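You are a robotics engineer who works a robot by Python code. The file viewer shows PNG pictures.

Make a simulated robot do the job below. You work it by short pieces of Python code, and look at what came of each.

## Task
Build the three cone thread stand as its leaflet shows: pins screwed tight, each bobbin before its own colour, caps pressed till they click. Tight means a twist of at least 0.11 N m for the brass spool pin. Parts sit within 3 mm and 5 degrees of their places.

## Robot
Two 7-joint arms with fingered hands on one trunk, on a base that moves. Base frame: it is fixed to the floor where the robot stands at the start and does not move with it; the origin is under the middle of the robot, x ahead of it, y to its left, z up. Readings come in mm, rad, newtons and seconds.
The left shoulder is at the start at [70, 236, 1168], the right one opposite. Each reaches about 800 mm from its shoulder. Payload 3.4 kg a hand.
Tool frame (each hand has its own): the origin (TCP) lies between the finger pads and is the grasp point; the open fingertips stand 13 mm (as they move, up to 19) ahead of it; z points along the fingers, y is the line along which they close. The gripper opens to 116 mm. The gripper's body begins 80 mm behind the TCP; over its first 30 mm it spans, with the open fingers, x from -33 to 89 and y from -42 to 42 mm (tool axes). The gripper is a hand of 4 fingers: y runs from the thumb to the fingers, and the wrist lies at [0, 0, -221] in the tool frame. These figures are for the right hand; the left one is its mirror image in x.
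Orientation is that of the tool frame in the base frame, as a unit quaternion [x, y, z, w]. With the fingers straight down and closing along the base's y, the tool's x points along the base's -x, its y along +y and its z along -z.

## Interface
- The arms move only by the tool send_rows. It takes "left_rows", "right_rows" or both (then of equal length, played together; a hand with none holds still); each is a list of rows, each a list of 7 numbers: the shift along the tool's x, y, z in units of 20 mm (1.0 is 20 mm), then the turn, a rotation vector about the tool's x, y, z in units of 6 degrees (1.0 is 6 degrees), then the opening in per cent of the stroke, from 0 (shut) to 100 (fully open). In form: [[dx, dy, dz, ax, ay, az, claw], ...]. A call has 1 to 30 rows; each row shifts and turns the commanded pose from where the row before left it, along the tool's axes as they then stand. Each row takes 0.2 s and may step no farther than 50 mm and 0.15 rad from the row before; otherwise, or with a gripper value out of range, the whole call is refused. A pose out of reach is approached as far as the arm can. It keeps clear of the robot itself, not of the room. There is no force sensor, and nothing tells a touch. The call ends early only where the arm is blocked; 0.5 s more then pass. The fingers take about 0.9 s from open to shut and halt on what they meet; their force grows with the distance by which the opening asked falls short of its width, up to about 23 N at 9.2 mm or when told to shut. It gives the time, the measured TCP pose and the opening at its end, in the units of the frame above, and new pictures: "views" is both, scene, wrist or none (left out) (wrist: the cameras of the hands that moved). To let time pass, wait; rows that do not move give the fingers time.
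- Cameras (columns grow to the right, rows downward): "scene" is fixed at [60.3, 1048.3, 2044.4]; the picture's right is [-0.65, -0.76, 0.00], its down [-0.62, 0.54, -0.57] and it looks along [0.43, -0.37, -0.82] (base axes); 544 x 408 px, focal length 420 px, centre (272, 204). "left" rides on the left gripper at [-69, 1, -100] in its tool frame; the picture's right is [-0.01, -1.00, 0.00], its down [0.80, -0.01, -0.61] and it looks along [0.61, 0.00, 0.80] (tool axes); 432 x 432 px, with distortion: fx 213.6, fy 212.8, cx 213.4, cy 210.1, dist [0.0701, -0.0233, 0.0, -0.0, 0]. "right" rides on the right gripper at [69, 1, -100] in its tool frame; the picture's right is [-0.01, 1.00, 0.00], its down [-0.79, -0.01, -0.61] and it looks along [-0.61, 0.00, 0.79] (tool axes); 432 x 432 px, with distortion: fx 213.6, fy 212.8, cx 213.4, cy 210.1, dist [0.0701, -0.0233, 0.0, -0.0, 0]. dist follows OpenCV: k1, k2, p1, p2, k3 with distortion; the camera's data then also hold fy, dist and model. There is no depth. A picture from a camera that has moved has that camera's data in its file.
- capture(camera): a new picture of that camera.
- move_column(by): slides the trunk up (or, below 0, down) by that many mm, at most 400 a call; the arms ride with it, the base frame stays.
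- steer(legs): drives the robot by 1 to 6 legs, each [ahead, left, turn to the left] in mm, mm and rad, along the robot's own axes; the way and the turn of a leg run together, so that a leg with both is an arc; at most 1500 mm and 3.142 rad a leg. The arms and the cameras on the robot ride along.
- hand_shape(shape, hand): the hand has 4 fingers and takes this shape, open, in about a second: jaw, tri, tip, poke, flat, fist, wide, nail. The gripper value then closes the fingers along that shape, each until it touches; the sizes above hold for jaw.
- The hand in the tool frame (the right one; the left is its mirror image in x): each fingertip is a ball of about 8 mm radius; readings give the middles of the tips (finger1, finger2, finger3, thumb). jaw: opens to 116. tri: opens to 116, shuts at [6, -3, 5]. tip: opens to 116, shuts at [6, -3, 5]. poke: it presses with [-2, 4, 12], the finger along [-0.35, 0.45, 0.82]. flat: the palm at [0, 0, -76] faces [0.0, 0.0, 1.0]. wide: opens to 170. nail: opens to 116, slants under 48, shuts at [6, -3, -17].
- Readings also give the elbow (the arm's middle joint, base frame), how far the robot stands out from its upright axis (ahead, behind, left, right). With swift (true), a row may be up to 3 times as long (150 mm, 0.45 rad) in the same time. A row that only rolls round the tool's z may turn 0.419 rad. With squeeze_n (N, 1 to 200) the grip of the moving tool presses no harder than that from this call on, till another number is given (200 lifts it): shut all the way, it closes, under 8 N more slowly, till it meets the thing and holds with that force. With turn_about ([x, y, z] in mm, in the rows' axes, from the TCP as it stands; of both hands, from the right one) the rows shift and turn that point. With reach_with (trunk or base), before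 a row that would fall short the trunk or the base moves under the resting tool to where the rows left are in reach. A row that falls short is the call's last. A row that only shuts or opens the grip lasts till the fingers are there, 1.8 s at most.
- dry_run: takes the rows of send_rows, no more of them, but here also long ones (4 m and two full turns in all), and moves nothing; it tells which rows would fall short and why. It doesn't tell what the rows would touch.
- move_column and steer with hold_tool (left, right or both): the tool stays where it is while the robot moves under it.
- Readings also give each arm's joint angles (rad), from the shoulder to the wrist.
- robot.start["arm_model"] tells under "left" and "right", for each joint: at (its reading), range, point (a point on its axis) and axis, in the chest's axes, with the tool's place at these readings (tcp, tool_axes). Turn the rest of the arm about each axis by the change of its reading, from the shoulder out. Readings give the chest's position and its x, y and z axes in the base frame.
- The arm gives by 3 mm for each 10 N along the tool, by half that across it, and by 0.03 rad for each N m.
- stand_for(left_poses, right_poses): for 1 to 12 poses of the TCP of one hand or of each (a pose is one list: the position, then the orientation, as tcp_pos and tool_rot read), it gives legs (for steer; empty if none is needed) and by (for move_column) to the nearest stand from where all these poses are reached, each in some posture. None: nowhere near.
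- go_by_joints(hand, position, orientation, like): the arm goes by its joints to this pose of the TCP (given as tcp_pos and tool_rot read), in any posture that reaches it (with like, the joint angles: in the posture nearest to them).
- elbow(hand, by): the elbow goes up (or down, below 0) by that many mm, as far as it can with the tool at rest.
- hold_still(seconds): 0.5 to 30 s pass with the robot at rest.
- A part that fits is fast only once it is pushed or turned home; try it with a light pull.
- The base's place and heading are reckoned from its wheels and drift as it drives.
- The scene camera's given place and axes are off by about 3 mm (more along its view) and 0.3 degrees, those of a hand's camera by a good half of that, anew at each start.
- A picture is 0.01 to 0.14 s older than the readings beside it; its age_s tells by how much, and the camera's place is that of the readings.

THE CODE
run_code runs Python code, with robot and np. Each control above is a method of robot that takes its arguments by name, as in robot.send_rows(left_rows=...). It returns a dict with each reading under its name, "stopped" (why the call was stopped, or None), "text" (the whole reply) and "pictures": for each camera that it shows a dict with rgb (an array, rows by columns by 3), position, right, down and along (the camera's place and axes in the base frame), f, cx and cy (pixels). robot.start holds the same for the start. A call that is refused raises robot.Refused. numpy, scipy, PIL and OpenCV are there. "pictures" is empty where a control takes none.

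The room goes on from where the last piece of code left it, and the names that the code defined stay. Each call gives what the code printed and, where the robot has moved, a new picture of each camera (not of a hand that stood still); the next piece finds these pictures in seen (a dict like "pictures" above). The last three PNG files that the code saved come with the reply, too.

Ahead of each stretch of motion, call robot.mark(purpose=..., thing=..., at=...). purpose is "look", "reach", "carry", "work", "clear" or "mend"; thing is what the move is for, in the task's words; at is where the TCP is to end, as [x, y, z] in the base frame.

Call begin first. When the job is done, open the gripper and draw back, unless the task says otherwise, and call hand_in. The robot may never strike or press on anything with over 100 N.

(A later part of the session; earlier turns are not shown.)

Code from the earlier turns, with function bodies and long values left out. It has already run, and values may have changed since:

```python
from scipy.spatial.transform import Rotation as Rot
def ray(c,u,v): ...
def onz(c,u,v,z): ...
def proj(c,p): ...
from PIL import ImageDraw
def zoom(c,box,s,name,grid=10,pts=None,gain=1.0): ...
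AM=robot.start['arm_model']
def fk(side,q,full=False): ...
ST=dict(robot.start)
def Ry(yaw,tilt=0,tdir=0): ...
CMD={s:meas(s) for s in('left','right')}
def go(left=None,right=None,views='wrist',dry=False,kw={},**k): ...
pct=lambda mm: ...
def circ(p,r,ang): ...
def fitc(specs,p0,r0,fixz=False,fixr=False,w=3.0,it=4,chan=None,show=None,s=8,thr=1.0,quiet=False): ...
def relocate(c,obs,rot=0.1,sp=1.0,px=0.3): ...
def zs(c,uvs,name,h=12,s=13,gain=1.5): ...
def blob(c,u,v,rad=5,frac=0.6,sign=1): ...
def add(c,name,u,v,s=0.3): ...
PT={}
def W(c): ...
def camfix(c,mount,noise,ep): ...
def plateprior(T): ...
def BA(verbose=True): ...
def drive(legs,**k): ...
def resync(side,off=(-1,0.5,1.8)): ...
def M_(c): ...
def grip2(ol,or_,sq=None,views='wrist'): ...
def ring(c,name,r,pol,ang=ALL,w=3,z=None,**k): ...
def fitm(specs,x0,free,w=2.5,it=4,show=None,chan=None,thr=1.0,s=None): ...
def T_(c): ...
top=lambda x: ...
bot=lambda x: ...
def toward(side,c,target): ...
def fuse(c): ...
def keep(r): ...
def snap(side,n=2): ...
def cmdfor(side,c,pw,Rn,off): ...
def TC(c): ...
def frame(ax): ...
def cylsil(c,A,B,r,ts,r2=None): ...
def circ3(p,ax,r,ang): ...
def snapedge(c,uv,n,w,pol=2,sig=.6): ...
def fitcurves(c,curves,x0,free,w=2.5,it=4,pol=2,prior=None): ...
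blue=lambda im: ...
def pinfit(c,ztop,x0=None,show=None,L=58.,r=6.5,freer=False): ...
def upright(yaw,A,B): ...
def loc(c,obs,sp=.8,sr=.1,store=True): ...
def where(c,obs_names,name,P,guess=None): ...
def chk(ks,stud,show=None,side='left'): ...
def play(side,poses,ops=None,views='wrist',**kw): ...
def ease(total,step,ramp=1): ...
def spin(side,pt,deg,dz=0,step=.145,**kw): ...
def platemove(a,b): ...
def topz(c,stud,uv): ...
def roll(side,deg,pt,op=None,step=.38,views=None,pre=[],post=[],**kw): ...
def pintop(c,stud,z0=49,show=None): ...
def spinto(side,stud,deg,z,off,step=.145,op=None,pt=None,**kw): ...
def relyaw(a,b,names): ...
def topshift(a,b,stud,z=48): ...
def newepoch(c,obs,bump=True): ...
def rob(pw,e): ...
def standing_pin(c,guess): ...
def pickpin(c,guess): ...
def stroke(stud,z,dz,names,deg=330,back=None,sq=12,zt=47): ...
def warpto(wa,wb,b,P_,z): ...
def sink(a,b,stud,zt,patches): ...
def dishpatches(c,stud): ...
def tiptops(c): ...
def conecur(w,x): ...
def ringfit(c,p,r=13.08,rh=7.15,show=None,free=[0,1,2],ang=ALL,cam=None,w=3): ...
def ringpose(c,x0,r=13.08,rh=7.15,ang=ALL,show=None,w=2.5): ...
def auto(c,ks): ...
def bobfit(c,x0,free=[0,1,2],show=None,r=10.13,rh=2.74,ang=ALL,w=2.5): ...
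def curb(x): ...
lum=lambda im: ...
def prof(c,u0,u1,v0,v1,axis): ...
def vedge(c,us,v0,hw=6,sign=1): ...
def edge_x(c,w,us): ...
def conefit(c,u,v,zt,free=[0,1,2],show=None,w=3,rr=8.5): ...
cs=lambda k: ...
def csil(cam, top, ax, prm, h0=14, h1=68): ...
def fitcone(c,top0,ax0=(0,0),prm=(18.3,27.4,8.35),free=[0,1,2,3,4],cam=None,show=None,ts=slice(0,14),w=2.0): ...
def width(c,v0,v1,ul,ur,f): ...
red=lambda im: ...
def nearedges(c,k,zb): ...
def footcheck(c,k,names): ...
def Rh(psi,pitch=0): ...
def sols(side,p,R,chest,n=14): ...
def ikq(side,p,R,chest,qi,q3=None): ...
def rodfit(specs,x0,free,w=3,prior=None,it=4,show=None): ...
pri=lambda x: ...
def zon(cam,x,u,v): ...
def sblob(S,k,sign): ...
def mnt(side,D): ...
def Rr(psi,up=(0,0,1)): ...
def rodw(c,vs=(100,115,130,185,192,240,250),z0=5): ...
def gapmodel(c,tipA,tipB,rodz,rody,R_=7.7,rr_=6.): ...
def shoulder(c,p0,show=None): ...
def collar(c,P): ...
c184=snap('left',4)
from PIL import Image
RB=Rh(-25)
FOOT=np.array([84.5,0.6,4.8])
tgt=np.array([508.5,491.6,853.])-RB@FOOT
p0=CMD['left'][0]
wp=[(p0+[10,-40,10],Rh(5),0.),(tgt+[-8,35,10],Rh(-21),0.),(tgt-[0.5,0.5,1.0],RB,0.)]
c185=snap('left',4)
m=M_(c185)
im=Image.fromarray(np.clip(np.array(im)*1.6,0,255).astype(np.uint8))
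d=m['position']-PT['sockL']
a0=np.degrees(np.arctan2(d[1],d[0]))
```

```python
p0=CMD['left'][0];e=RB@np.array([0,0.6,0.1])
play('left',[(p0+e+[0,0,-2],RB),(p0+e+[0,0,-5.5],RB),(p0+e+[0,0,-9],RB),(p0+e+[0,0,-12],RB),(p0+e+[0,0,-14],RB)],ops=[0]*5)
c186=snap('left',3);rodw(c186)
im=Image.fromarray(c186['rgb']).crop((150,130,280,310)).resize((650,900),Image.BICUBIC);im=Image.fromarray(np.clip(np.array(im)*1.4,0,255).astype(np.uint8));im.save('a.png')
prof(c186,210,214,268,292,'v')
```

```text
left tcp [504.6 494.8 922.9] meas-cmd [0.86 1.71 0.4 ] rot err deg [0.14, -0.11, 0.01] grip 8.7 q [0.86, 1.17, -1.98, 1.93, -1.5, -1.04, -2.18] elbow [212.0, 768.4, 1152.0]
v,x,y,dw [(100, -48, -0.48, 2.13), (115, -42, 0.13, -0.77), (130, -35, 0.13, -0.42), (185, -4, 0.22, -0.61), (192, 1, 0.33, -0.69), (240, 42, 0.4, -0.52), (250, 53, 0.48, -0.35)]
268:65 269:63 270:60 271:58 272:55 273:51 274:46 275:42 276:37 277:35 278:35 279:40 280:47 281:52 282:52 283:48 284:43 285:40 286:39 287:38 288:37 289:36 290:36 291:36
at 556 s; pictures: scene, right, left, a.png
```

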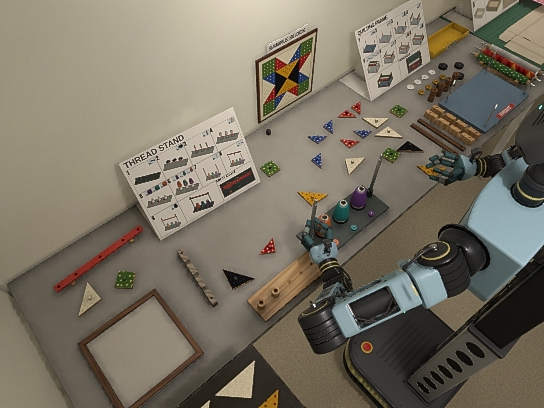

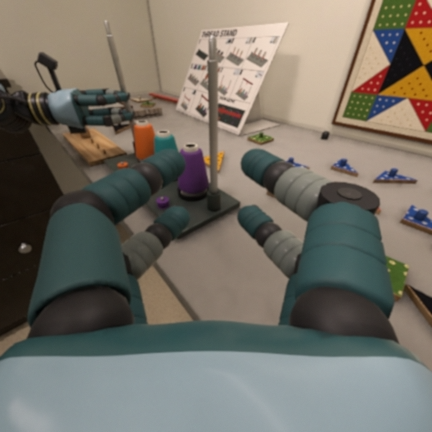

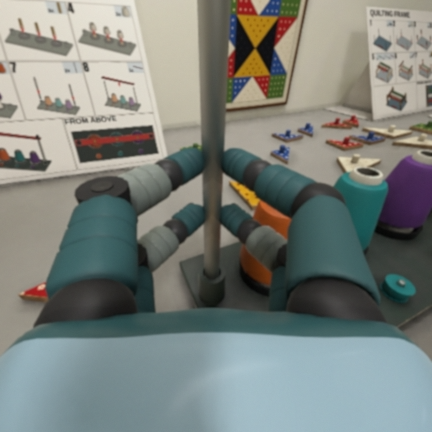

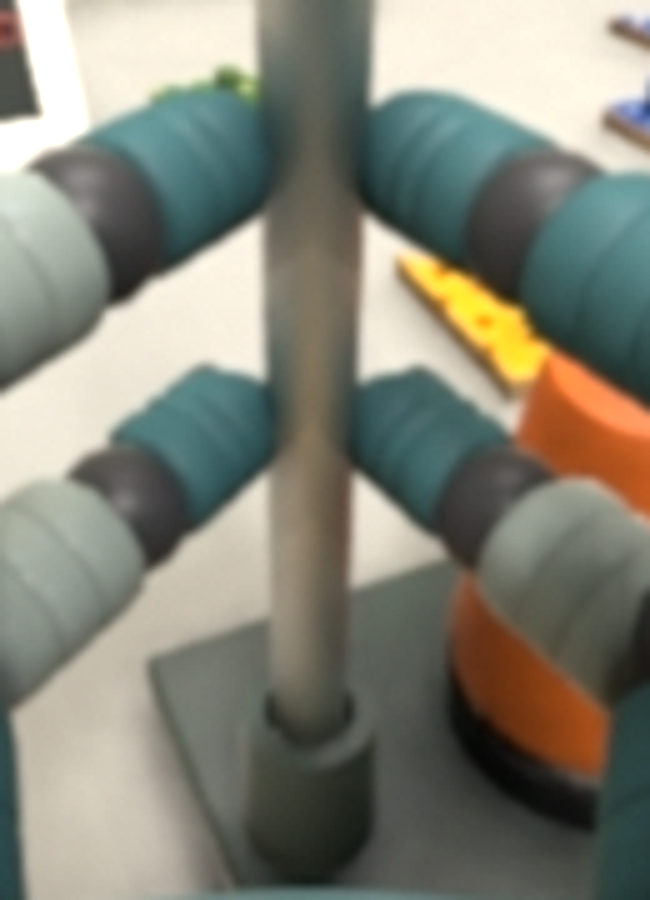

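```python
m=M_(c186)
zoom(c186,(190,255,235,305),16,'a.png',gain=1.5,pts=np.r_[proj(m,circ([508.28,492.4,844],11,np.arange(0,360,15))),proj(m,circ([508.28,492.4,844],6.8,np.arange(0,360,15)))])
print(c186['R'].T@(np.array([508.28,492.4,844])-c186['tcp']))
prof(c186,194,228,288,294,'u');prof(c186,198,226,272,275,'u')
t=TC(c186)
for uu,vv,xx in ((0,291,92),):
    pass
pr=cylsil(m,np.array([508.28,492.4,844.]),np.array([508.28,492.4,813.]),11,[.3,.4,.5]);print(pr)
```

```text
[78.7  -0.23  4.47]
194:78 195:77 196:74 197:72 198:68 199:60 200:53 201:49 202:47 203:46 204:44 205:43 206:42 207:41 208:40 209:39 210:38 211:36 212:35 213:34 214:32 215:31 216:29 217:28 218:26 219:25 220:24 221:24 222:24 223:27 224:37 225:50 226:58 227:59
198:79 199:77 200:74 201:71 202:61 203:42 204:33 205:37 206:40 207:46 208:49 209:51 210:52 211:52 212:50 213:48 214:45 215:43 216:40 217:40 218:36 219:30 220:44 221:60 222:68 223:69 224:67 225:65
[array([[199.06, 280.51],
       [199.18, 282.73],
       [199.3 , 284.9 ]]), array([[225.27, 280.57],
       [225.14, 282.79],
       [225.01, 284.96]])]
at 556 s; pictures: a.png
```

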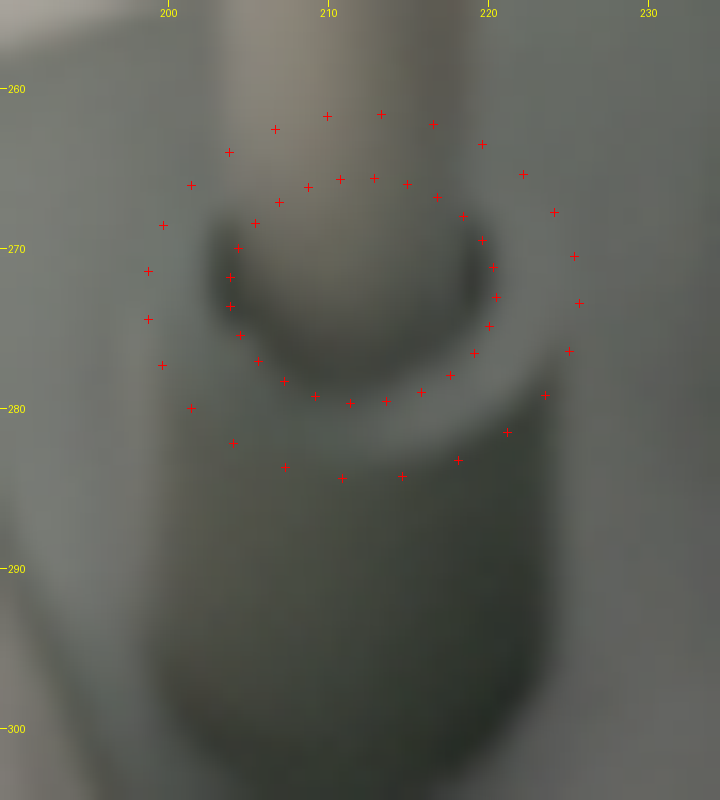

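```python
robot.mark(purpose='work',thing='mast',at=[504.,493.5,895.])
p0=CMD['left'][0];e=np.array([0,-0.2,0])
play('left',[(p0+e*k/7+[0,0,-z],RB) for k,z in zip(range(1,9),(3,8,13,18,22,25,27.5,29))],ops=[0]*8)
c187=snap('left',3);rodw(c187,(100,115,130,185,192))
im=Image.fromarray(c187['rgb']).crop((150,130,280,310)).resize((650,900),Image.BICUBIC);im=Image.fromarray(np.clip(np.array(im)*1.4,0,255).astype(np.uint8));im.save('a.png')
cr=snap('right',3);zoom(cr,(80,0,240,130),6,'b.png')
```

```text
left tcp [504.1 493.8 896.8] meas-cmd [0.36 0.94 3.3 ] rot err deg [0.01, -0.33, -0.08] grip 8.2 q [0.82, 1.09, -1.98, 1.81, -1.52, -1.08, -2.13] elbow [224.4, 755.8, 1136.5]
v,x,y,dw [(100, -48, -0.08, -0.67), (115, -42, -0.03, -0.57), (130, -35, 0.05, -0.48), (185, -4, 0.23, -0.65), (192, 1, 0.33, -0.69)]
at 558 s; pictures: scene, right, left, a.png, b.png
```

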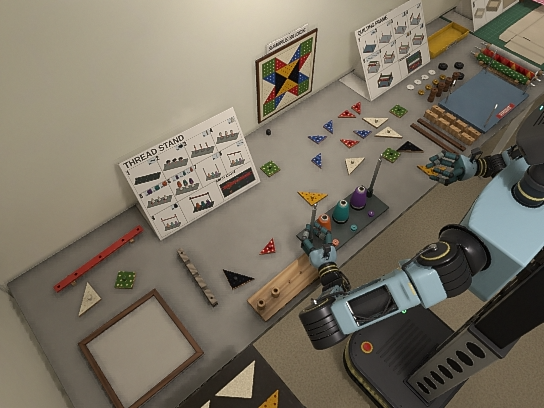

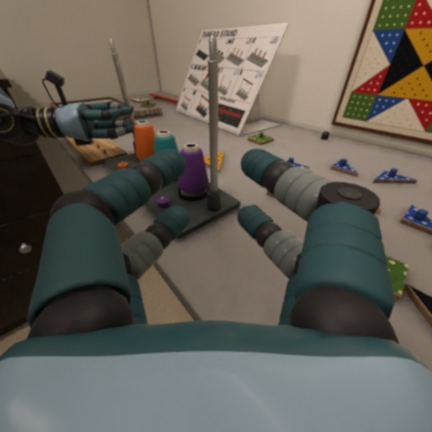

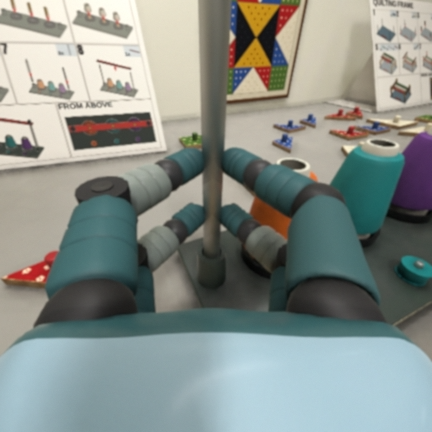

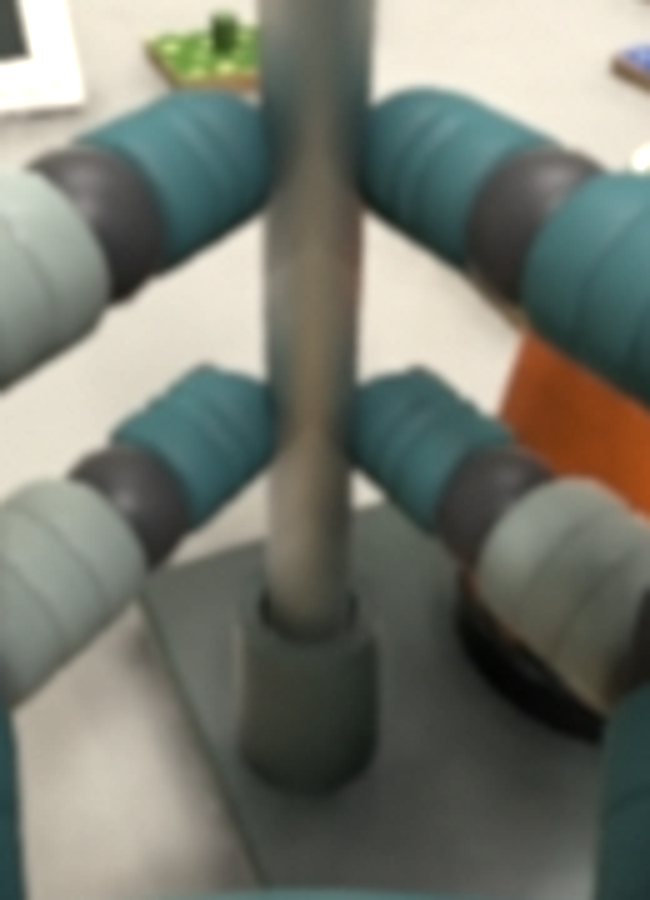

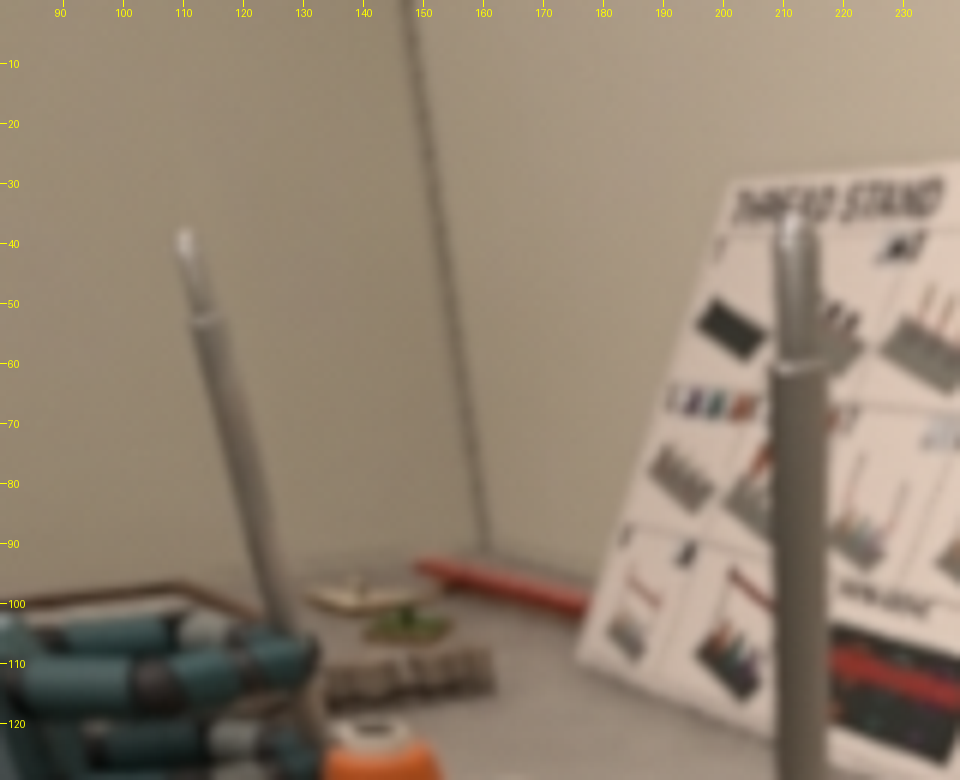

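```python
def zat(c,u,v,xy):
    o,d=ray(c,u,v);t=((np.array(xy)-o[:2])@d[:2])/(d[:2]@d[:2]);p=o+t*d;return p.round(1)
m=M_(cr)
print('L top',zat(m,110,37.7,[508.3,492.4]),'L sh',zat(m,113.3,52.6,[508.3,492.4]))
print('R top',zat(m,212,34.5,[505.2,196.2]),'R sh',zat(m,212.7,60.3,[505.2,196.2]))
# leaflet detail
zoom(c187,(0,0,170,170),6,'a.png',grid=0);zoom(c184,(225,60,430,170),5,'b.png',grid=0)
```

```text
L top [ 507.7  492.6 1034.6] L sh [ 507.1  492.8 1013. ]
R top [ 505.8  195.7 1034.6] R sh [ 506.1  195.4 1013.5]
at 558 s; pictures: a.png, b.png
```

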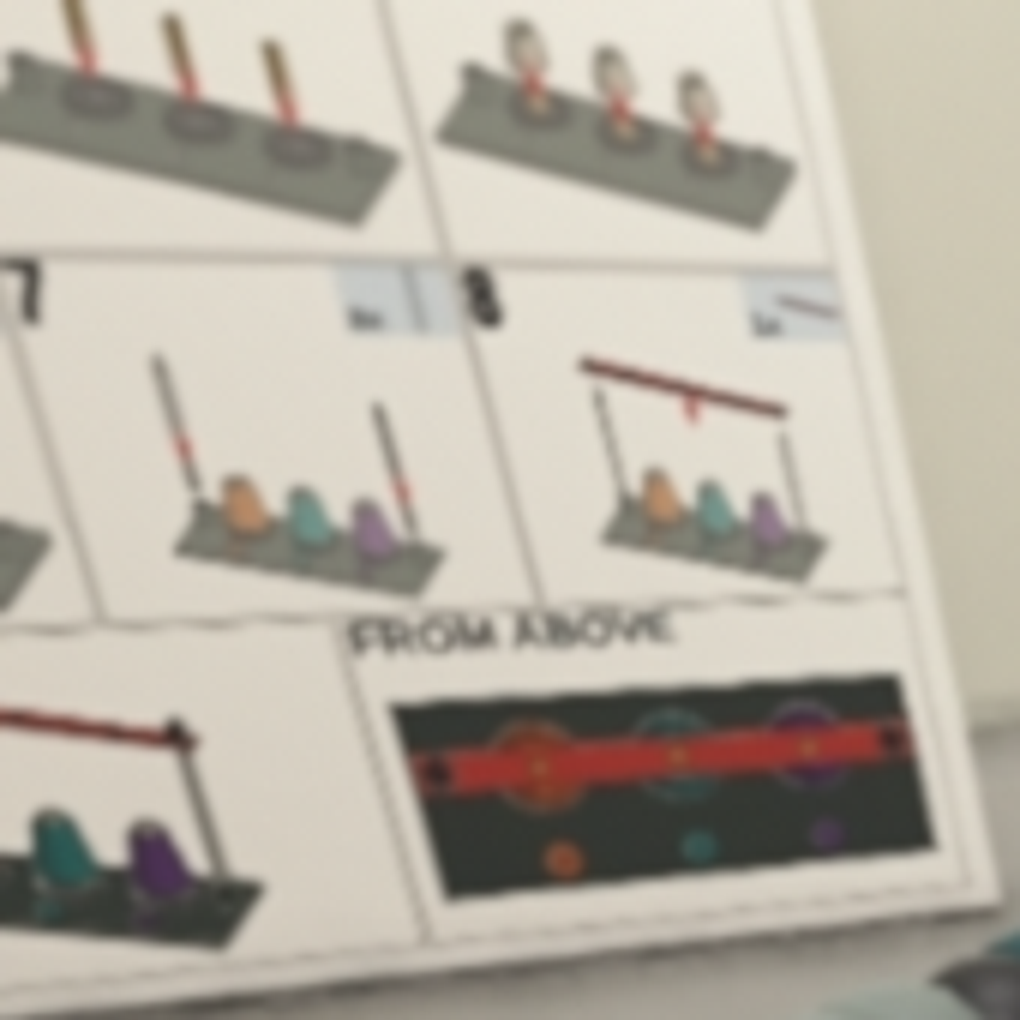

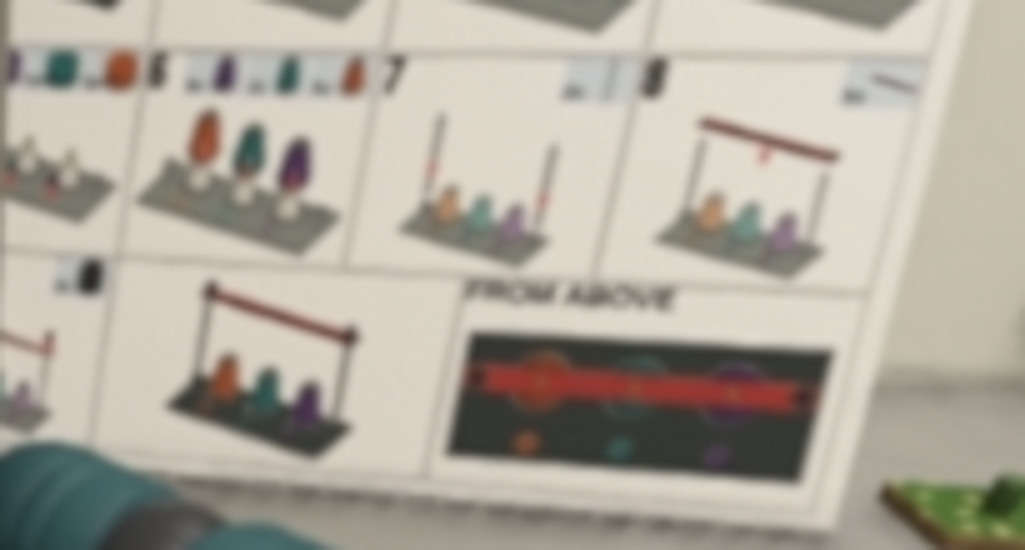

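```python
print(np.round(AM['left']['range'],2).tolist());print(np.round(AM['right']['range'],2).tolist())
def show(side,p,R,chest,qi,q3=None,name=''):
    chest=np.array(chest,float);q,e=ikq(side,np.array(p,float),R,chest,np.array(qi,float),q3);T,A,pts=fk(side,q,True)
    print(name,side,'q',q.round(2).tolist(),'err',round(e,1),'sh',(pts[1]+chest).round().tolist(),'elb',(pts[3]+chest).round().tolist(),'d',round(np.linalg.norm(pts[5]-pts[1])));return q
for ch in ([335,610,1200],[345,600,1180]):
    print(ch)
    for yaw in (94.4,-85.6):
        for q7 in (-1.5,1.5):
            show('left',[911,1054,825],Ry(yaw),ch,[1.5,.9,-2,1.4,-1.6,1.25,q7],-1.9,f'bar {yaw}')
    for yaw in (96,180,-90):
        show('right',[987,263,812],Ry(yaw,15,-10),ch,[1.44,1.08,-1.53,1.37,1.52,-1.48,0.18],-1.5,f'cap {yaw}')
for ch in ([150,420,1350],[150,420,1430]):
    print(ch)
    for yaw in (89.4,-90.6):
        show('left',[507,344,1022],Ry(yaw),ch,[1.5,.9,-2,1.4,-1.6,1.25,0],-1.9,f'place {yaw}')
    for yaw in (96,180):
        show('right',[508,492,1035],Ry(yaw),ch,[1.44,1.08,-1.53,1.37,1.52,-1.48,0.18],-1.5,f'capL {yaw}')
S2=snap('scene',6)
zoom(S2,(45,215,155,300),9,'a.png',gain=1.2)
```

```text
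[[-1.15, 2.97], [-0.4, 2.57], [-2.57, 2.57], [0.03, 2.51], [-2.86, 2.86], [-2.01, 2.01], [-3.0, 3.0]]
[[-1.15, 2.97], [-0.4, 2.57], [-2.57, 2.57], [0.03, 2.51], [-2.86, 2.86], [-2.01, 2.01], [-3.0, 3.0]]
[335, 610, 1200]
bar 94.4 left q [1.33, 0.78, -1.71, 0.8, -1.52, 1.2, -3.0] err 14.6 sh [402.0, 844.0, 1201.0] elb [610.0, 1016.0, 1146.0] d 554
bar 94.4 left q [1.28, 0.39, -1.9, 0.03, -1.14, 1.31, 2.84] err 4.5 sh [402.0, 844.0, 1201.0] elb [652.0, 924.0, 1117.0] d 578
bar -85.6 left q [1.37, 0.65, -1.9, 0.54, -1.26, 1.21, -0.06] err 0.0 sh [402.0, 844.0, 1201.0] elb [631.0, 988.0, 1146.0] d 571
bar -85.6 left q [1.37, 0.65, -1.9, 0.54, -1.26, 1.21, -0.06] err 0.0 sh [402.0, 844.0, 1201.0] elb [631.0, 988.0, 1146.0] d 571
cap 96 right q [1.23, 0.52, -1.5, 0.65, 1.37, -1.03, 0.07] err 0.0 sh [402.0, 372.0, 1200.0] elb [640.0, 261.0, 1117.0] d 565
cap 180 right q [1.23, 0.52, -1.5, 0.65, 1.37, -1.03, -1.39] err 0.0 sh [402.0, 372.0, 1200.0] elb [640.0, 261.0, 1117.0] d 565
cap -90 right q [1.23, 0.52, -1.5, 0.65, 1.37, -1.03, -2.96] err 0.0 sh [402.0, 372.0, 1200.0] elb [640.0, 261.0, 1117.0] d 565
[345, 600, 1180]
bar 94.4 left q [1.37, 0.85, -1.71, 0.87, -1.52, 1.24, -3.0] err 12.0 sh [412.0, 834.0, 1181.0] elb [610.0, 1020.0, 1137.0] d 547
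bar 94.4 left q [1.32, 0.42, -1.9, 0.03, -1.14, 1.37, 2.82] err 11.4 sh [412.0, 834.0, 1181.0] elb [663.0, 921.0, 1106.0] d 578
bar -85.6 left q [1.43, 0.76, -1.9, 0.71, -1.3, 1.22, -0.0] err 0.0 sh [412.0, 834.0, 1181.0] elb [626.0, 1003.0, 1142.0] d 561
bar -85.6 left q [1.43, 0.76, -1.9, 0.71, -1.3, 1.22, -0.0] err 0.0 sh [412.0, 834.0, 1181.0] elb [626.0, 1003.0, 1142.0] d 561
cap 96 right q [1.25, 0.62, -1.5, 0.87, 1.32, -1.08, 0.19] err 0.0 sh [412.0, 362.0, 1180.0] elb [640.0, 227.0, 1106.0] d 548
cap 180 right q [1.25, 0.62, -1.5, 0.87, 1.32, -1.08, -1.27] err 0.0 sh [412.0, 362.0, 1180.0] elb [640.0, 227.0, 1106.0] d 548
cap -90 right q [1.25, 0.62, -1.5, 0.87, 1.32, -1.08, -2.84] err 0.0 sh [412.0, 362.0, 1180.0] elb [640.0, 227.0, 1106.0] d 548
[150, 420, 1350]
place 89.4 left q [1.57, 0.02, -1.9, 1.63, -1.59, 1.24, -1.54] err 0.0 sh [217.0, 654.0, 1351.0] elb [491.0, 632.0, 1342.0] d 438
place -90.6 left q [1.57, 0.02, -1.9, 1.63, -1.59, 1.24, 1.61] err 0.0 sh [217.0, 654.0, 1351.0] elb [491.0, 632.0, 1342.0] d 438
capL 96 right q [1.18, 0.08, -1.5, 1.65, 1.19, -1.64, 1.44] err 0.0 sh [217.0, 182.0, 1350.0] elb [472.0, 189.0, 1247.0] d 435
capL 180 right q [1.18, 0.08, -1.5, 1.65, 1.19, -1.64, -0.03] err 0.0 sh [217.0, 182.0, 1350.0] elb [472.0, 189.0, 1247.0] d 435
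[150, 420, 1430]
place 89.4 left q [1.31, 0.0, -1.9, 1.49, -1.82, 1.23, -1.58] err 0.0 sh [217.0, 654.0, 1431.0] elb [480.0, 628.0, 1352.0] d 464
place -90.6 left q [1.31, 0.0, -1.9, 1.49, -1.82, 1.23, 1.56] err 0.0 sh [217.0, 654.0, 1431.0] elb [479.0, 628.0, 1352.0] d 464
capL 96 right q [0.96, 0.06, -1.5, 1.52, 0.96, -1.56, 1.33] err 0.0 sh [217.0, 182.0, 1430.0] elb [444.0, 195.0, 1275.0] d 459
capL 180 right q [0.96, 0.06, -1.5, 1.52, 0.96, -1.56, -0.13] err 0.0 sh [217.0, 182.0, 1430.0] elb [444.0, 195.0, 1275.0] d 459
at 558 s; pictures: a.png
```

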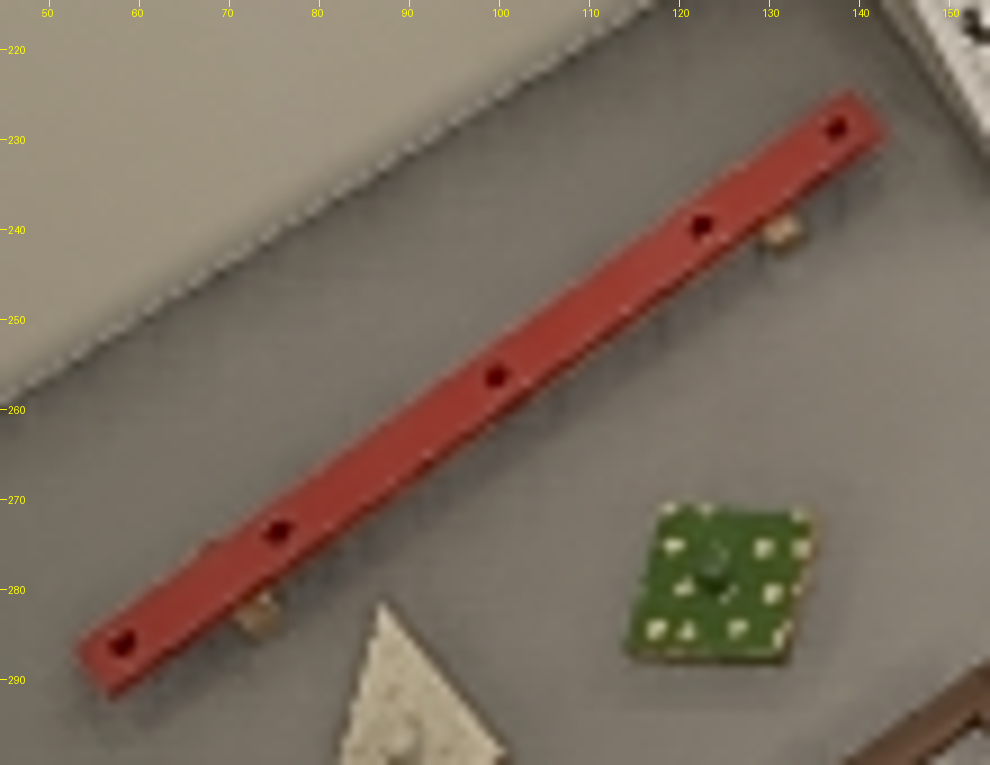

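```python
def pose(p,R): return [*map(float,p),*map(float,Rot.from_matrix(R).as_quat())]
print(robot.stand_for(left_poses=[pose([911,1054,812],Ry(-85.6)),pose([911,1054,900],Ry(-85.6))])['text'])
print(robot.stand_for(left_poses=[pose([911,1054,812],Ry(-85.6))],right_poses=[pose([987,263,812],Ry(96,10,-10))])['text'])
print(robot.stand_for(left_poses=[pose([911,1054,812],Ry(-85.6))],right_poses=[pose([987,263,812],Ry(96))])['text'])
w=W(S2)
pts=[]
for y in range(0,1101,100):
    for x in range(-300,801,100): pts.append([x,y,0])
im=Image.fromarray((255*(S2['rgb']/255.)**(1/1.8)).astype(np.uint8)).crop((160,180,544,408)).resize((1152,684),Image.BICUBIC);d=ImageDraw.Draw(im)
for p in pts:
    u,v=proj(w,np.array(p,float));x=(u-160+.5)*3;y=(v-180+.5)*3;d.ellipse([x-2,y-2,x+2,y+2],fill=(255,255,0))
    if p[0]%200==0 and p[1]%200==0:d.text((x+3,y),f'{p[0]},{p[1]}',fill=(255,255,0))
im.save('a.png')
```

```text
legs: [[300.0, 300.0, 0.0], [0.0, 0.0, -0.524]]
by: -200.0
legs: None
by: None
legs: None
by: None
at 558 s; pictures: scene, a.png
```

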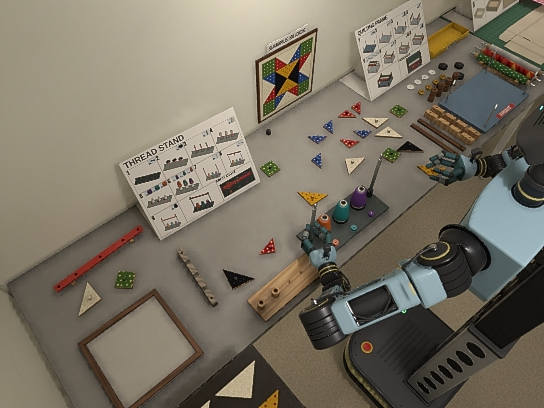

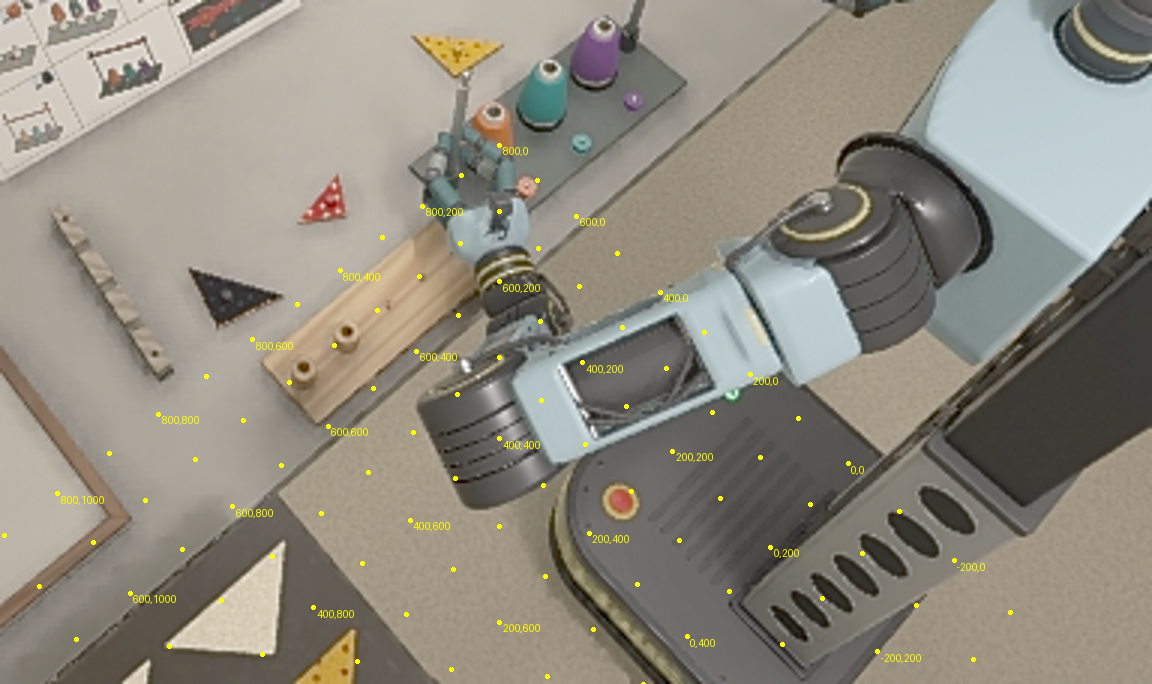

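```python
print(robot.stand_for(right_poses=[pose([968,263,812],Ry(180))])['text'])
print(robot.stand_for(right_poses=[pose([1000,263,812],Ry(180))],left_poses=[pose([900,700,900],Ry(-90))])['text'])
print(robot.stand_for(right_poses=[pose([968,263,812],Ry(180,5,0))],left_poses=[pose([913,1024,812],Ry(-85.6))])['text'])
for z in (150,200,250,300): print(z,onz(w,405,380,z).round(),onz(w,427,402,z).round(),onz(w,438,345,z).round(),onz(w,347,350,z).round())
zoom(S2,(235,15,335,150),7,'a.png',gain=1.2)
zoom(cr,(290,60,432,180),7,'b.png',gain=1.2)
```

```text
legs: [[300.0, 75.0, 0.0], [0.0, 0.0, 0.524]]
by: -100.0
legs: [[300.0, 150.0, 0.0], [0.0, 0.0, 0.262]]
by: -100.0
legs: [[300.0, 300.0, 0.0]]
by: -100.0
150 [-11. 359. 150.] [-125.  358.  150.] [-13. 131. 150.] [237. 454. 150.]
200 [ -9. 377. 200.] [-121.  376.  200.] [-11. 155. 200.] [232. 470. 200.]
250 [ -7. 395. 250.] [-116.  394.  250.] [ -9. 180. 250.] [228. 486. 250.]
300 [ -5. 413. 300.] [-111.  412.  300.] [ -7. 204. 300.] [223. 501. 300.]
at 558 s; pictures: scene, a.png, b.png
```

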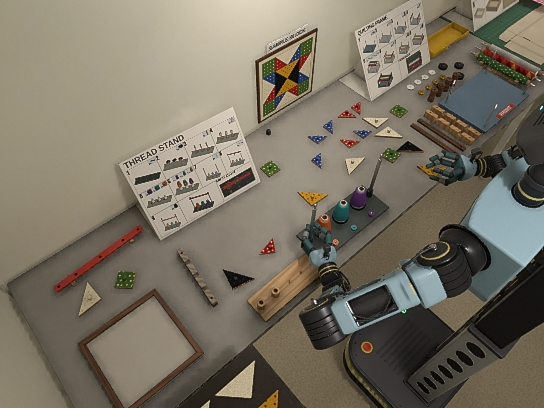

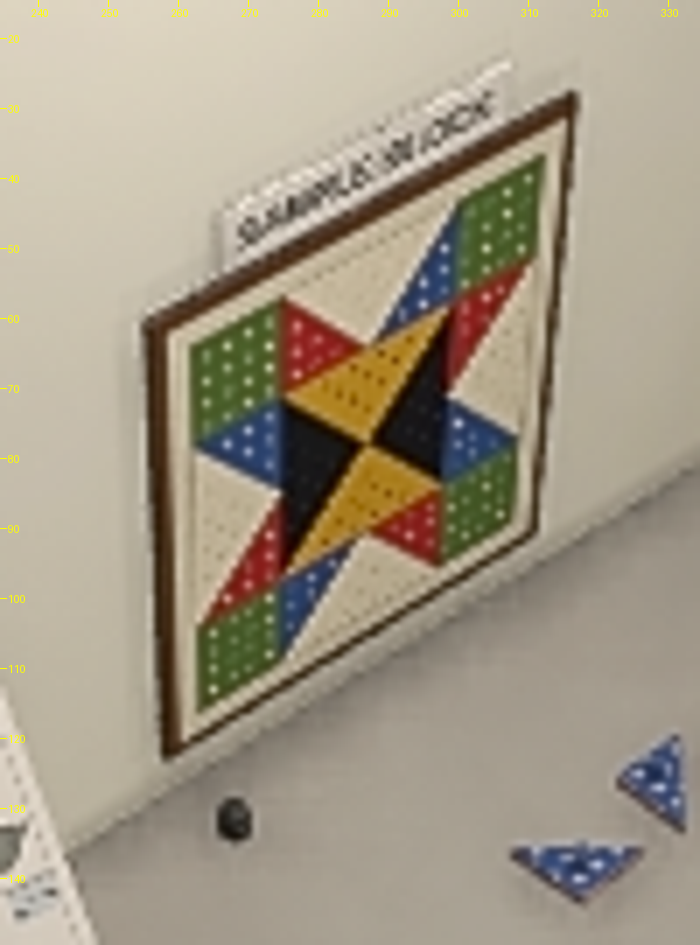

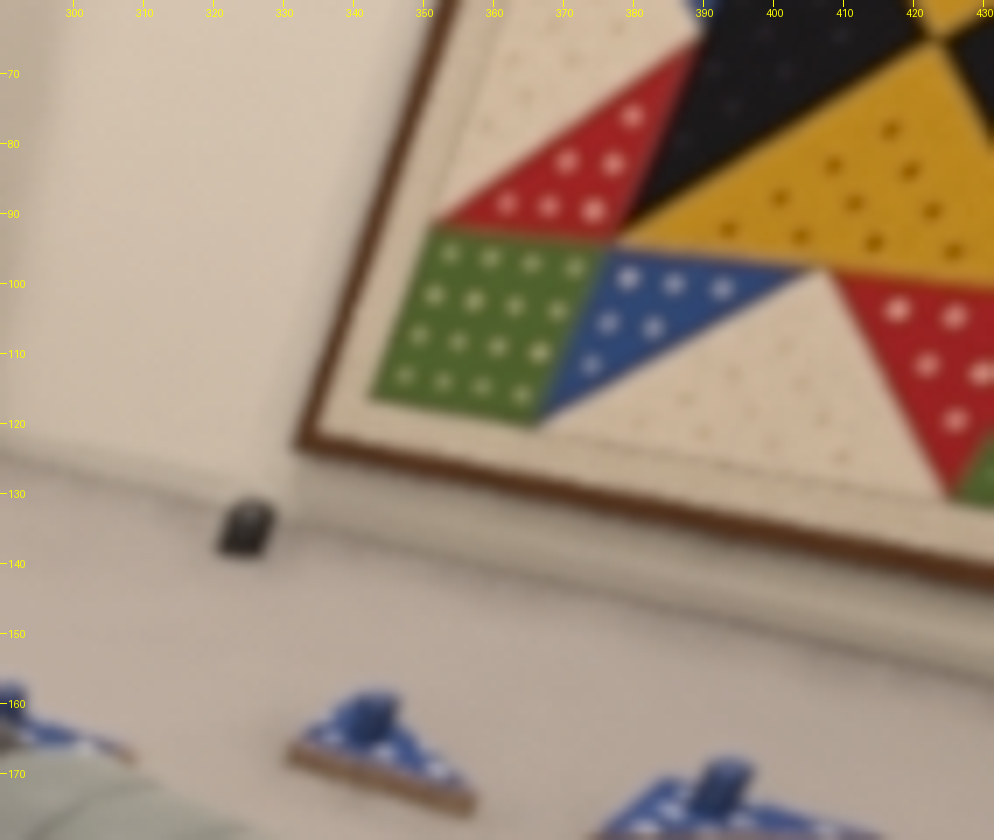

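```python
m=M_(cr)
def tri2(obs):
    A=np.zeros((3,3));b=np.zeros(3)
    for c,u,v in obs:
        o,d=ray(c,u,v);d=d/np.linalg.norm(d);P=np.eye(3)-np.outer(d,d);A+=P;b+=P@o
    p=np.linalg.solve(A,b);return p,[np.round(proj(c,p)-[u,v],1).tolist() for c,u,v in obs]
print('corner',tri2([(w,259.3,122.5),(m,332,123.7)]))
print('cap',tri2([(w,267.8,131.5),(m,324.5,134.8)]))
print('wall',onz(m,300,126.5,800.5),onz(m,400,150,800.5),onz(w,246,136.5,800.5),onz(w,330,83,800.5))
print(ST['chest position'])
def simj(side,q0,q1,chest,n=11):
    for t in np.linspace(0,1,n):
        q=q0+(q1-q0)*t;T,A,pts=fk(side,q,True);T=T+chest
        print(round(t,1),'tcp',T.round().tolist(),'z',A[:,2].round(2).tolist(),'wr',(pts[5]+chest).round().tolist(),'elb',(pts[3]+chest).round().tolist())
ch=np.array(ST['chest position'])
qL0=show('left',[430,560,1010],Rh(-15),ch,ST['left_joint angles'],-1.98)
qL1=show('left',[560,740,1020],Ry(-85.6),ch,[1.4,.7,-1.9,.9,-1.3,1.2,0],-1.9)
simj('left',qL0,qL1,ch,6)
qR0=np.array(ST['right_joint angles'])
qR1=show('right',[520,-40,1060],Ry(180),ch,[1.25,.62,-1.5,.87,1.3,-1.08,-1.3],-1.5)
simj('right',qR0,qR1,ch,6)
```

```text
corner (array([1036.17,  272.23,  827.81]), [[0.1, -0.5], [-0.7, 0.5]])
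cap (array([991.72, 264.79, 806.28]), [[0.1, -0.6], [-0.8, 0.6]])
wall [1037.66  371.47  800.5 ] [1035.73   86.39  800.5 ] [1030.11  348.75  800.5 ] [1039.91 -144.39  800.5 ]
[49.6, 288.5, 1246.8]
 left q [0.81, 1.64, -1.98, 2.36, -1.52, -1.08, -2.26] err 0.0 sh [117.0, 523.0, 1247.0] elb [115.0, 798.0, 1234.0] d 274
 left q [1.79, 1.13, -1.9, 1.31, -1.45, 1.47, 0.23] err 0.0 sh [117.0, 523.0, 1247.0] elb [257.0, 759.0, 1269.0] d 493
0.0 tcp [430.0, 560.0, 1010.0] z [0.97, -0.26, 0.0] wr [216.0, 617.0, 1010.0] elb [115.0, 798.0, 1234.0]
0.2 tcp [480.0, 543.0, 941.0] z [0.84, -0.46, -0.27] wr [293.0, 645.0, 1002.0] elb [142.0, 795.0, 1219.0]
0.4 tcp [525.0, 567.0, 895.0] z [0.67, -0.47, -0.57] wr [376.0, 672.0, 1021.0] elb [173.0, 790.0, 1215.0]
0.6 tcp [560.0, 623.0, 890.0] z [0.48, -0.33, -0.81] wr [454.0, 697.0, 1069.0] elb [204.0, 782.0, 1222.0]
0.8 tcp [575.0, 688.0, 933.0] z [0.26, -0.14, -0.96] wr [518.0, 720.0, 1145.0] elb [234.0, 772.0, 1241.0]
1.0 tcp [560.0, 740.0, 1020.0] z [-0.0, -0.0, -1.0] wr [560.0, 740.0, 1241.0] elb [257.0, 759.0, 1269.0]
 right q [1.6, 1.15, -1.5, 1.75, 1.6, -1.66, -0.97] err 0.0 sh [117.0, 51.0, 1247.0] elb [255.0, -187.0, 1252.0] d 415
0.0 tcp [383.0, 49.0, 961.0] z [0.64, 0.77, 0.0] wr [242.0, -121.0, 960.0] elb [127.0, -223.0, 1223.0]
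0.2 tcp [477.0, 32.0, 913.0] z [0.7, 0.63, -0.32] wr [321.0, -108.0, 985.0] elb [147.0, -220.0, 1208.0]
0.4 tcp [542.0, 6.0, 899.0] z [0.66, 0.45, -0.6] wr [396.0, -94.0, 1032.0] elb [174.0, -215.0, 1202.0]
0.6 tcp [571.0, -16.0, 920.0] z [0.51, 0.28, -0.81] wr [457.0, -78.0, 1100.0] elb [203.0, -208.0, 1207.0]
0.8 tcp [562.0, -29.0, 974.0] z [0.28, 0.14, -0.95] wr [500.0, -60.0, 1185.0] elb [232.0, -198.0, 1224.0]
1.0 tcp [520.0, -40.0, 1060.0] z [0.0, -0.0, -1.0] wr [520.0, -40.0, 1281.0] elb [255.0, -187.0, 1252.0]
at 558 s; pictures: none, as the robot has not moved
```

```python
PL0=np.array([430,650,1010.]);RL0=Rh(-25)
qL0=show('left',PL0,RL0,ch,ST['left_joint angles'],-1.98)
PL1=np.array([575,750,1000.])
qL1=show('left',PL1,Ry(-85.6),ch,[1.4,.7,-1.9,.9,-1.3,1.2,0],-1.9)
simj('left',qL0,qL1,ch,9)
PR1=np.array([590,-30,990.])
qR1=show('right',PR1,Ry(180,5,0),ch,[1.25,.62,-1.5,.87,1.3,-1.08,-1.3],-1.5)
simj('right',qR0,qR1,ch,6)
p0=CMD['left'][0];zb=RB[:,2]
wp=[(p0-zb*45+[0,0,6],RB,pct(28)),(p0-zb*75+[0,25,40],RB,pct(32)),(PL0,RL0,pct(40))]
go(left=wp,dry=True,v=25,blend=20)
```

```text
left q [0.92, 1.84, -1.98, 2.08, -2.03, -0.96, -1.59] err 0.0 sh [117.0, 523.0, 1247.0] elb [73.0, 794.0, 1267.0] d 343
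 left q [1.72, 1.06, -1.9, 1.18, -1.42, 1.42, 0.17] err 0.0 sh [117.0, 523.0, 1247.0] elb [273.0, 749.0, 1263.0] d 512
0.0 tcp [430.0, 650.0, 1010.0] z [0.91, -0.42, 0.0] wr [229.0, 744.0, 1010.0] elb [73.0, 794.0, 1267.0]
0.1 tcp [474.0, 671.0, 958.0] z [0.9, -0.37, -0.22] wr [274.0, 754.0, 1007.0] elb [94.0, 797.0, 1249.0]
0.2 tcp [512.0, 696.0, 918.0] z [0.86, -0.3, -0.42] wr [322.0, 761.0, 1012.0] elb [118.0, 798.0, 1235.0]
0.4 tcp [543.0, 721.0, 893.0] z [0.77, -0.2, -0.6] wr [372.0, 766.0, 1025.0] elb [144.0, 796.0, 1227.0]
0.5 tcp [566.0, 743.0, 883.0] z [0.66, -0.12, -0.74] wr [420.0, 769.0, 1048.0] elb [172.0, 791.0, 1223.0]
0.6 tcp [581.0, 758.0, 890.0] z [0.52, -0.05, -0.86] wr [467.0, 768.0, 1079.0] elb [200.0, 784.0, 1225.0]
0.8 tcp [587.0, 764.0, 912.0] z [0.35, -0.0, -0.94] wr [509.0, 765.0, 1119.0] elb [226.0, 775.0, 1233.0]
0.9 tcp [585.0, 761.0, 949.0] z [0.18, 0.01, -0.98] wr [546.0, 759.0, 1167.0] elb [251.0, 763.0, 1245.0]
1.0 tcp [575.0, 750.0, 1000.0] z [-0.0, -0.0, -1.0] wr [575.0, 750.0, 1221.0] elb [273.0, 749.0, 1263.0]
 right q [1.44, 0.97, -1.5, 1.5, 1.45, -1.45, -1.04] err 0.0 sh [117.0, 51.0, 1247.0] elb [295.0, -158.0, 1225.0] d 462
0.0 tcp [383.0, 49.0, 961.0] z [0.64, 0.77, 0.0] wr [242.0, -121.0, 960.0] elb [127.0, -223.0, 1223.0]
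0.2 tcp [474.0, 33.0, 900.0] z [0.7, 0.65, -0.31] wr [320.0, -110.0, 969.0] elb [152.0, -218.0, 1199.0]
0.4 tcp [547.0, 6.0, 871.0] z [0.67, 0.46, -0.58] wr [398.0, -96.0, 1000.0] elb [185.0, -209.0, 1186.0]
0.6 tcp [592.0, -17.0, 877.0] z [0.55, 0.27, -0.79] wr [470.0, -77.0, 1052.0] elb [223.0, -196.0, 1185.0]
0.8 tcp [606.0, -29.0, 917.0] z [0.35, 0.12, -0.93] wr [529.0, -55.0, 1123.0] elb [261.0, -179.0, 1199.0]
1.0 tcp [590.0, -30.0, 990.0] z [0.09, -0.0, -1.0] wr [571.0, -30.0, 1211.0] elb [295.0, -158.0, 1225.0]
12 rows
every row is in reach
left fingertips at the last pose, as now bent (base frame): [[438.0, 660.0, 1029.0], [439.0, 661.0, 991.0], [428.0, 639.0, 991.0], [428.0, 639.0, 1029.0]]
at 558 s; pictures: scene
```

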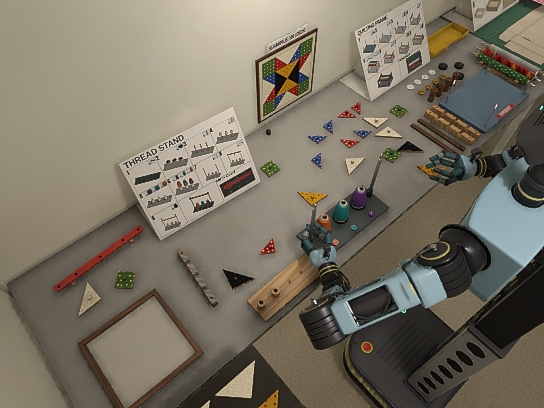

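```python
robot.mark(purpose='clear',thing='mast',at=[float(x) for x in PL0])
p0=CMD['left'][0]
play('left',[(p0+[0,0,2.5],RB),(p0+[0,0,2.5],RB),(p0+[0,0,2.5],RB)],ops=[pct(16),pct(26),pct(28)],views=None)
wp=[(p0-zb*45+[0,0,6],RB,pct(28)),(p0-zb*75+[0,25,40],RB,pct(32)),(PL0,RL0,pct(40))]
r=go(left=wp,v=25,blend=20)
c188=snap('left',4);c189=snap('right',4);S3=snap('scene',6)
Image.fromarray(c188['rgb']).resize((864,864),Image.BICUBIC).save('a.png')
```

```text
left tcp [504.  494.  896.3] meas-cmd [0.26 1.14 0.3 ] rot err deg [0.18, 0.04, 0.01] grip 26.3 q [0.82, 1.1, -1.98, 1.82, -1.52, -1.08, -2.14] elbow [221.5, 757.4, 1138.1]
left tcp [ 429.6  652.4 1009.4] meas-cmd [-0.4  2.4 -0.6] rot err deg [0.16, -0.04, -0.0] grip 37.8 q [0.89, 1.84, -1.96, 2.08, -2.03, -0.98, -1.6] elbow [79.1, 796.2, 1268.9]
at 563 s; pictures: scene, right, left, a.png
```

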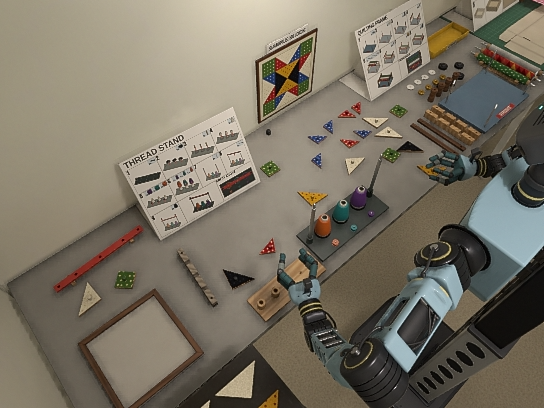

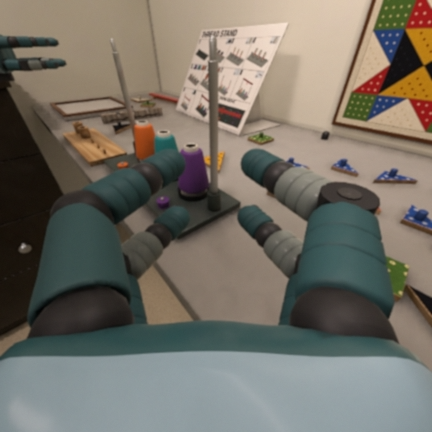

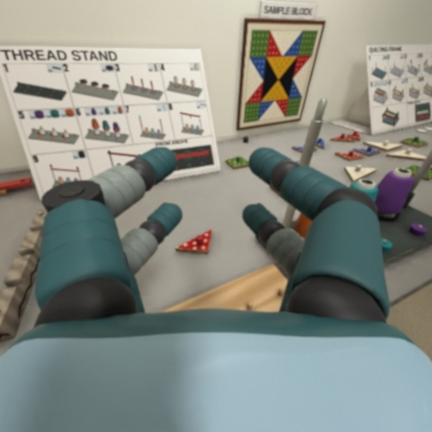

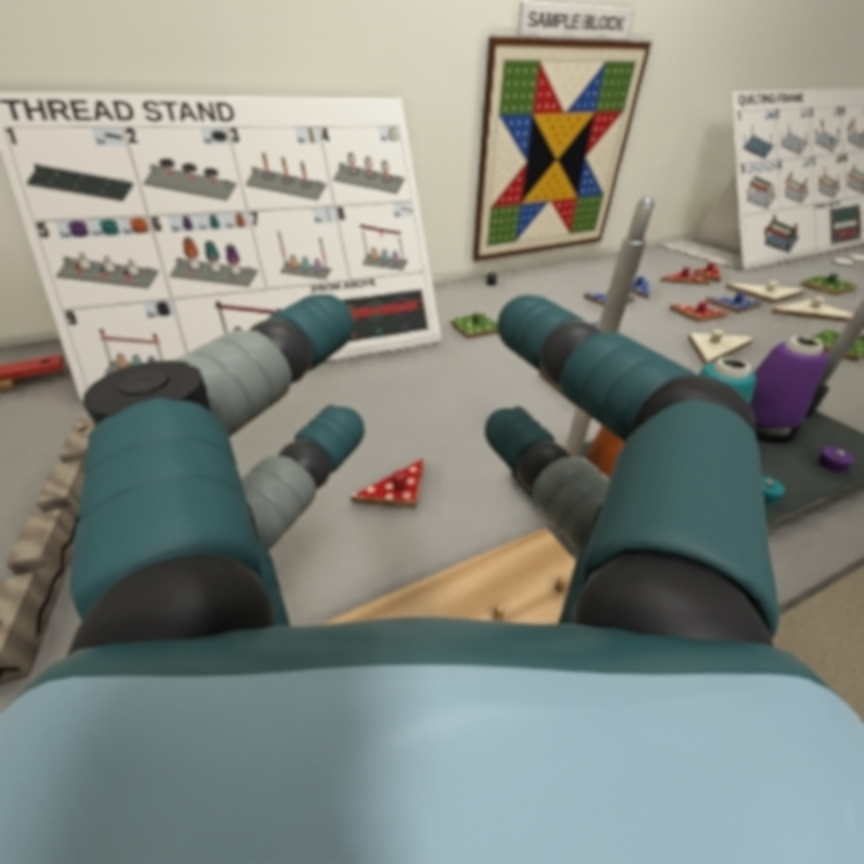

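```python
ims=[]
def crop(c,u,v,h=18,s=14,gain=1.3):
    zoom(c,(int(u-h),int(v-h),int(u+h),int(v+h)),s,'t.png',grid=5,gain=gain);return Image.open('t.png').copy()
mL=M_(c188);mR=M_(c189);wS=W(S3)
TL=np.array([508.3,492.4,1025.]);TR=np.array([505.2,196.2,1025.])
for c,T in ((mL,TL),(mR,TL),(wS,TL),(mR,TR),(wS,TR)):
    uv=proj(c,T+[0,0,8]);print(uv,proj(c,T-[0,0,12]));ims.append(crop(c,*proj(c,T)))
im=Image.new('RGB',(504*3,1008))
for i,x in enumerate(ims): im.paste(x,((i%3)*504,(i//3)*504))
im.save('a.png')
```

```text
[323.58  98.61] [317.16 119.95]
[110.39  37.79] [113.78  51.63]
[315.2 202.8] [314.62 206.62]
[212.18  35.1 ] [212.4   59.67]
[382.37 153.76] [381.03 157.87]
at 563 s; pictures: t.png, a.png
```

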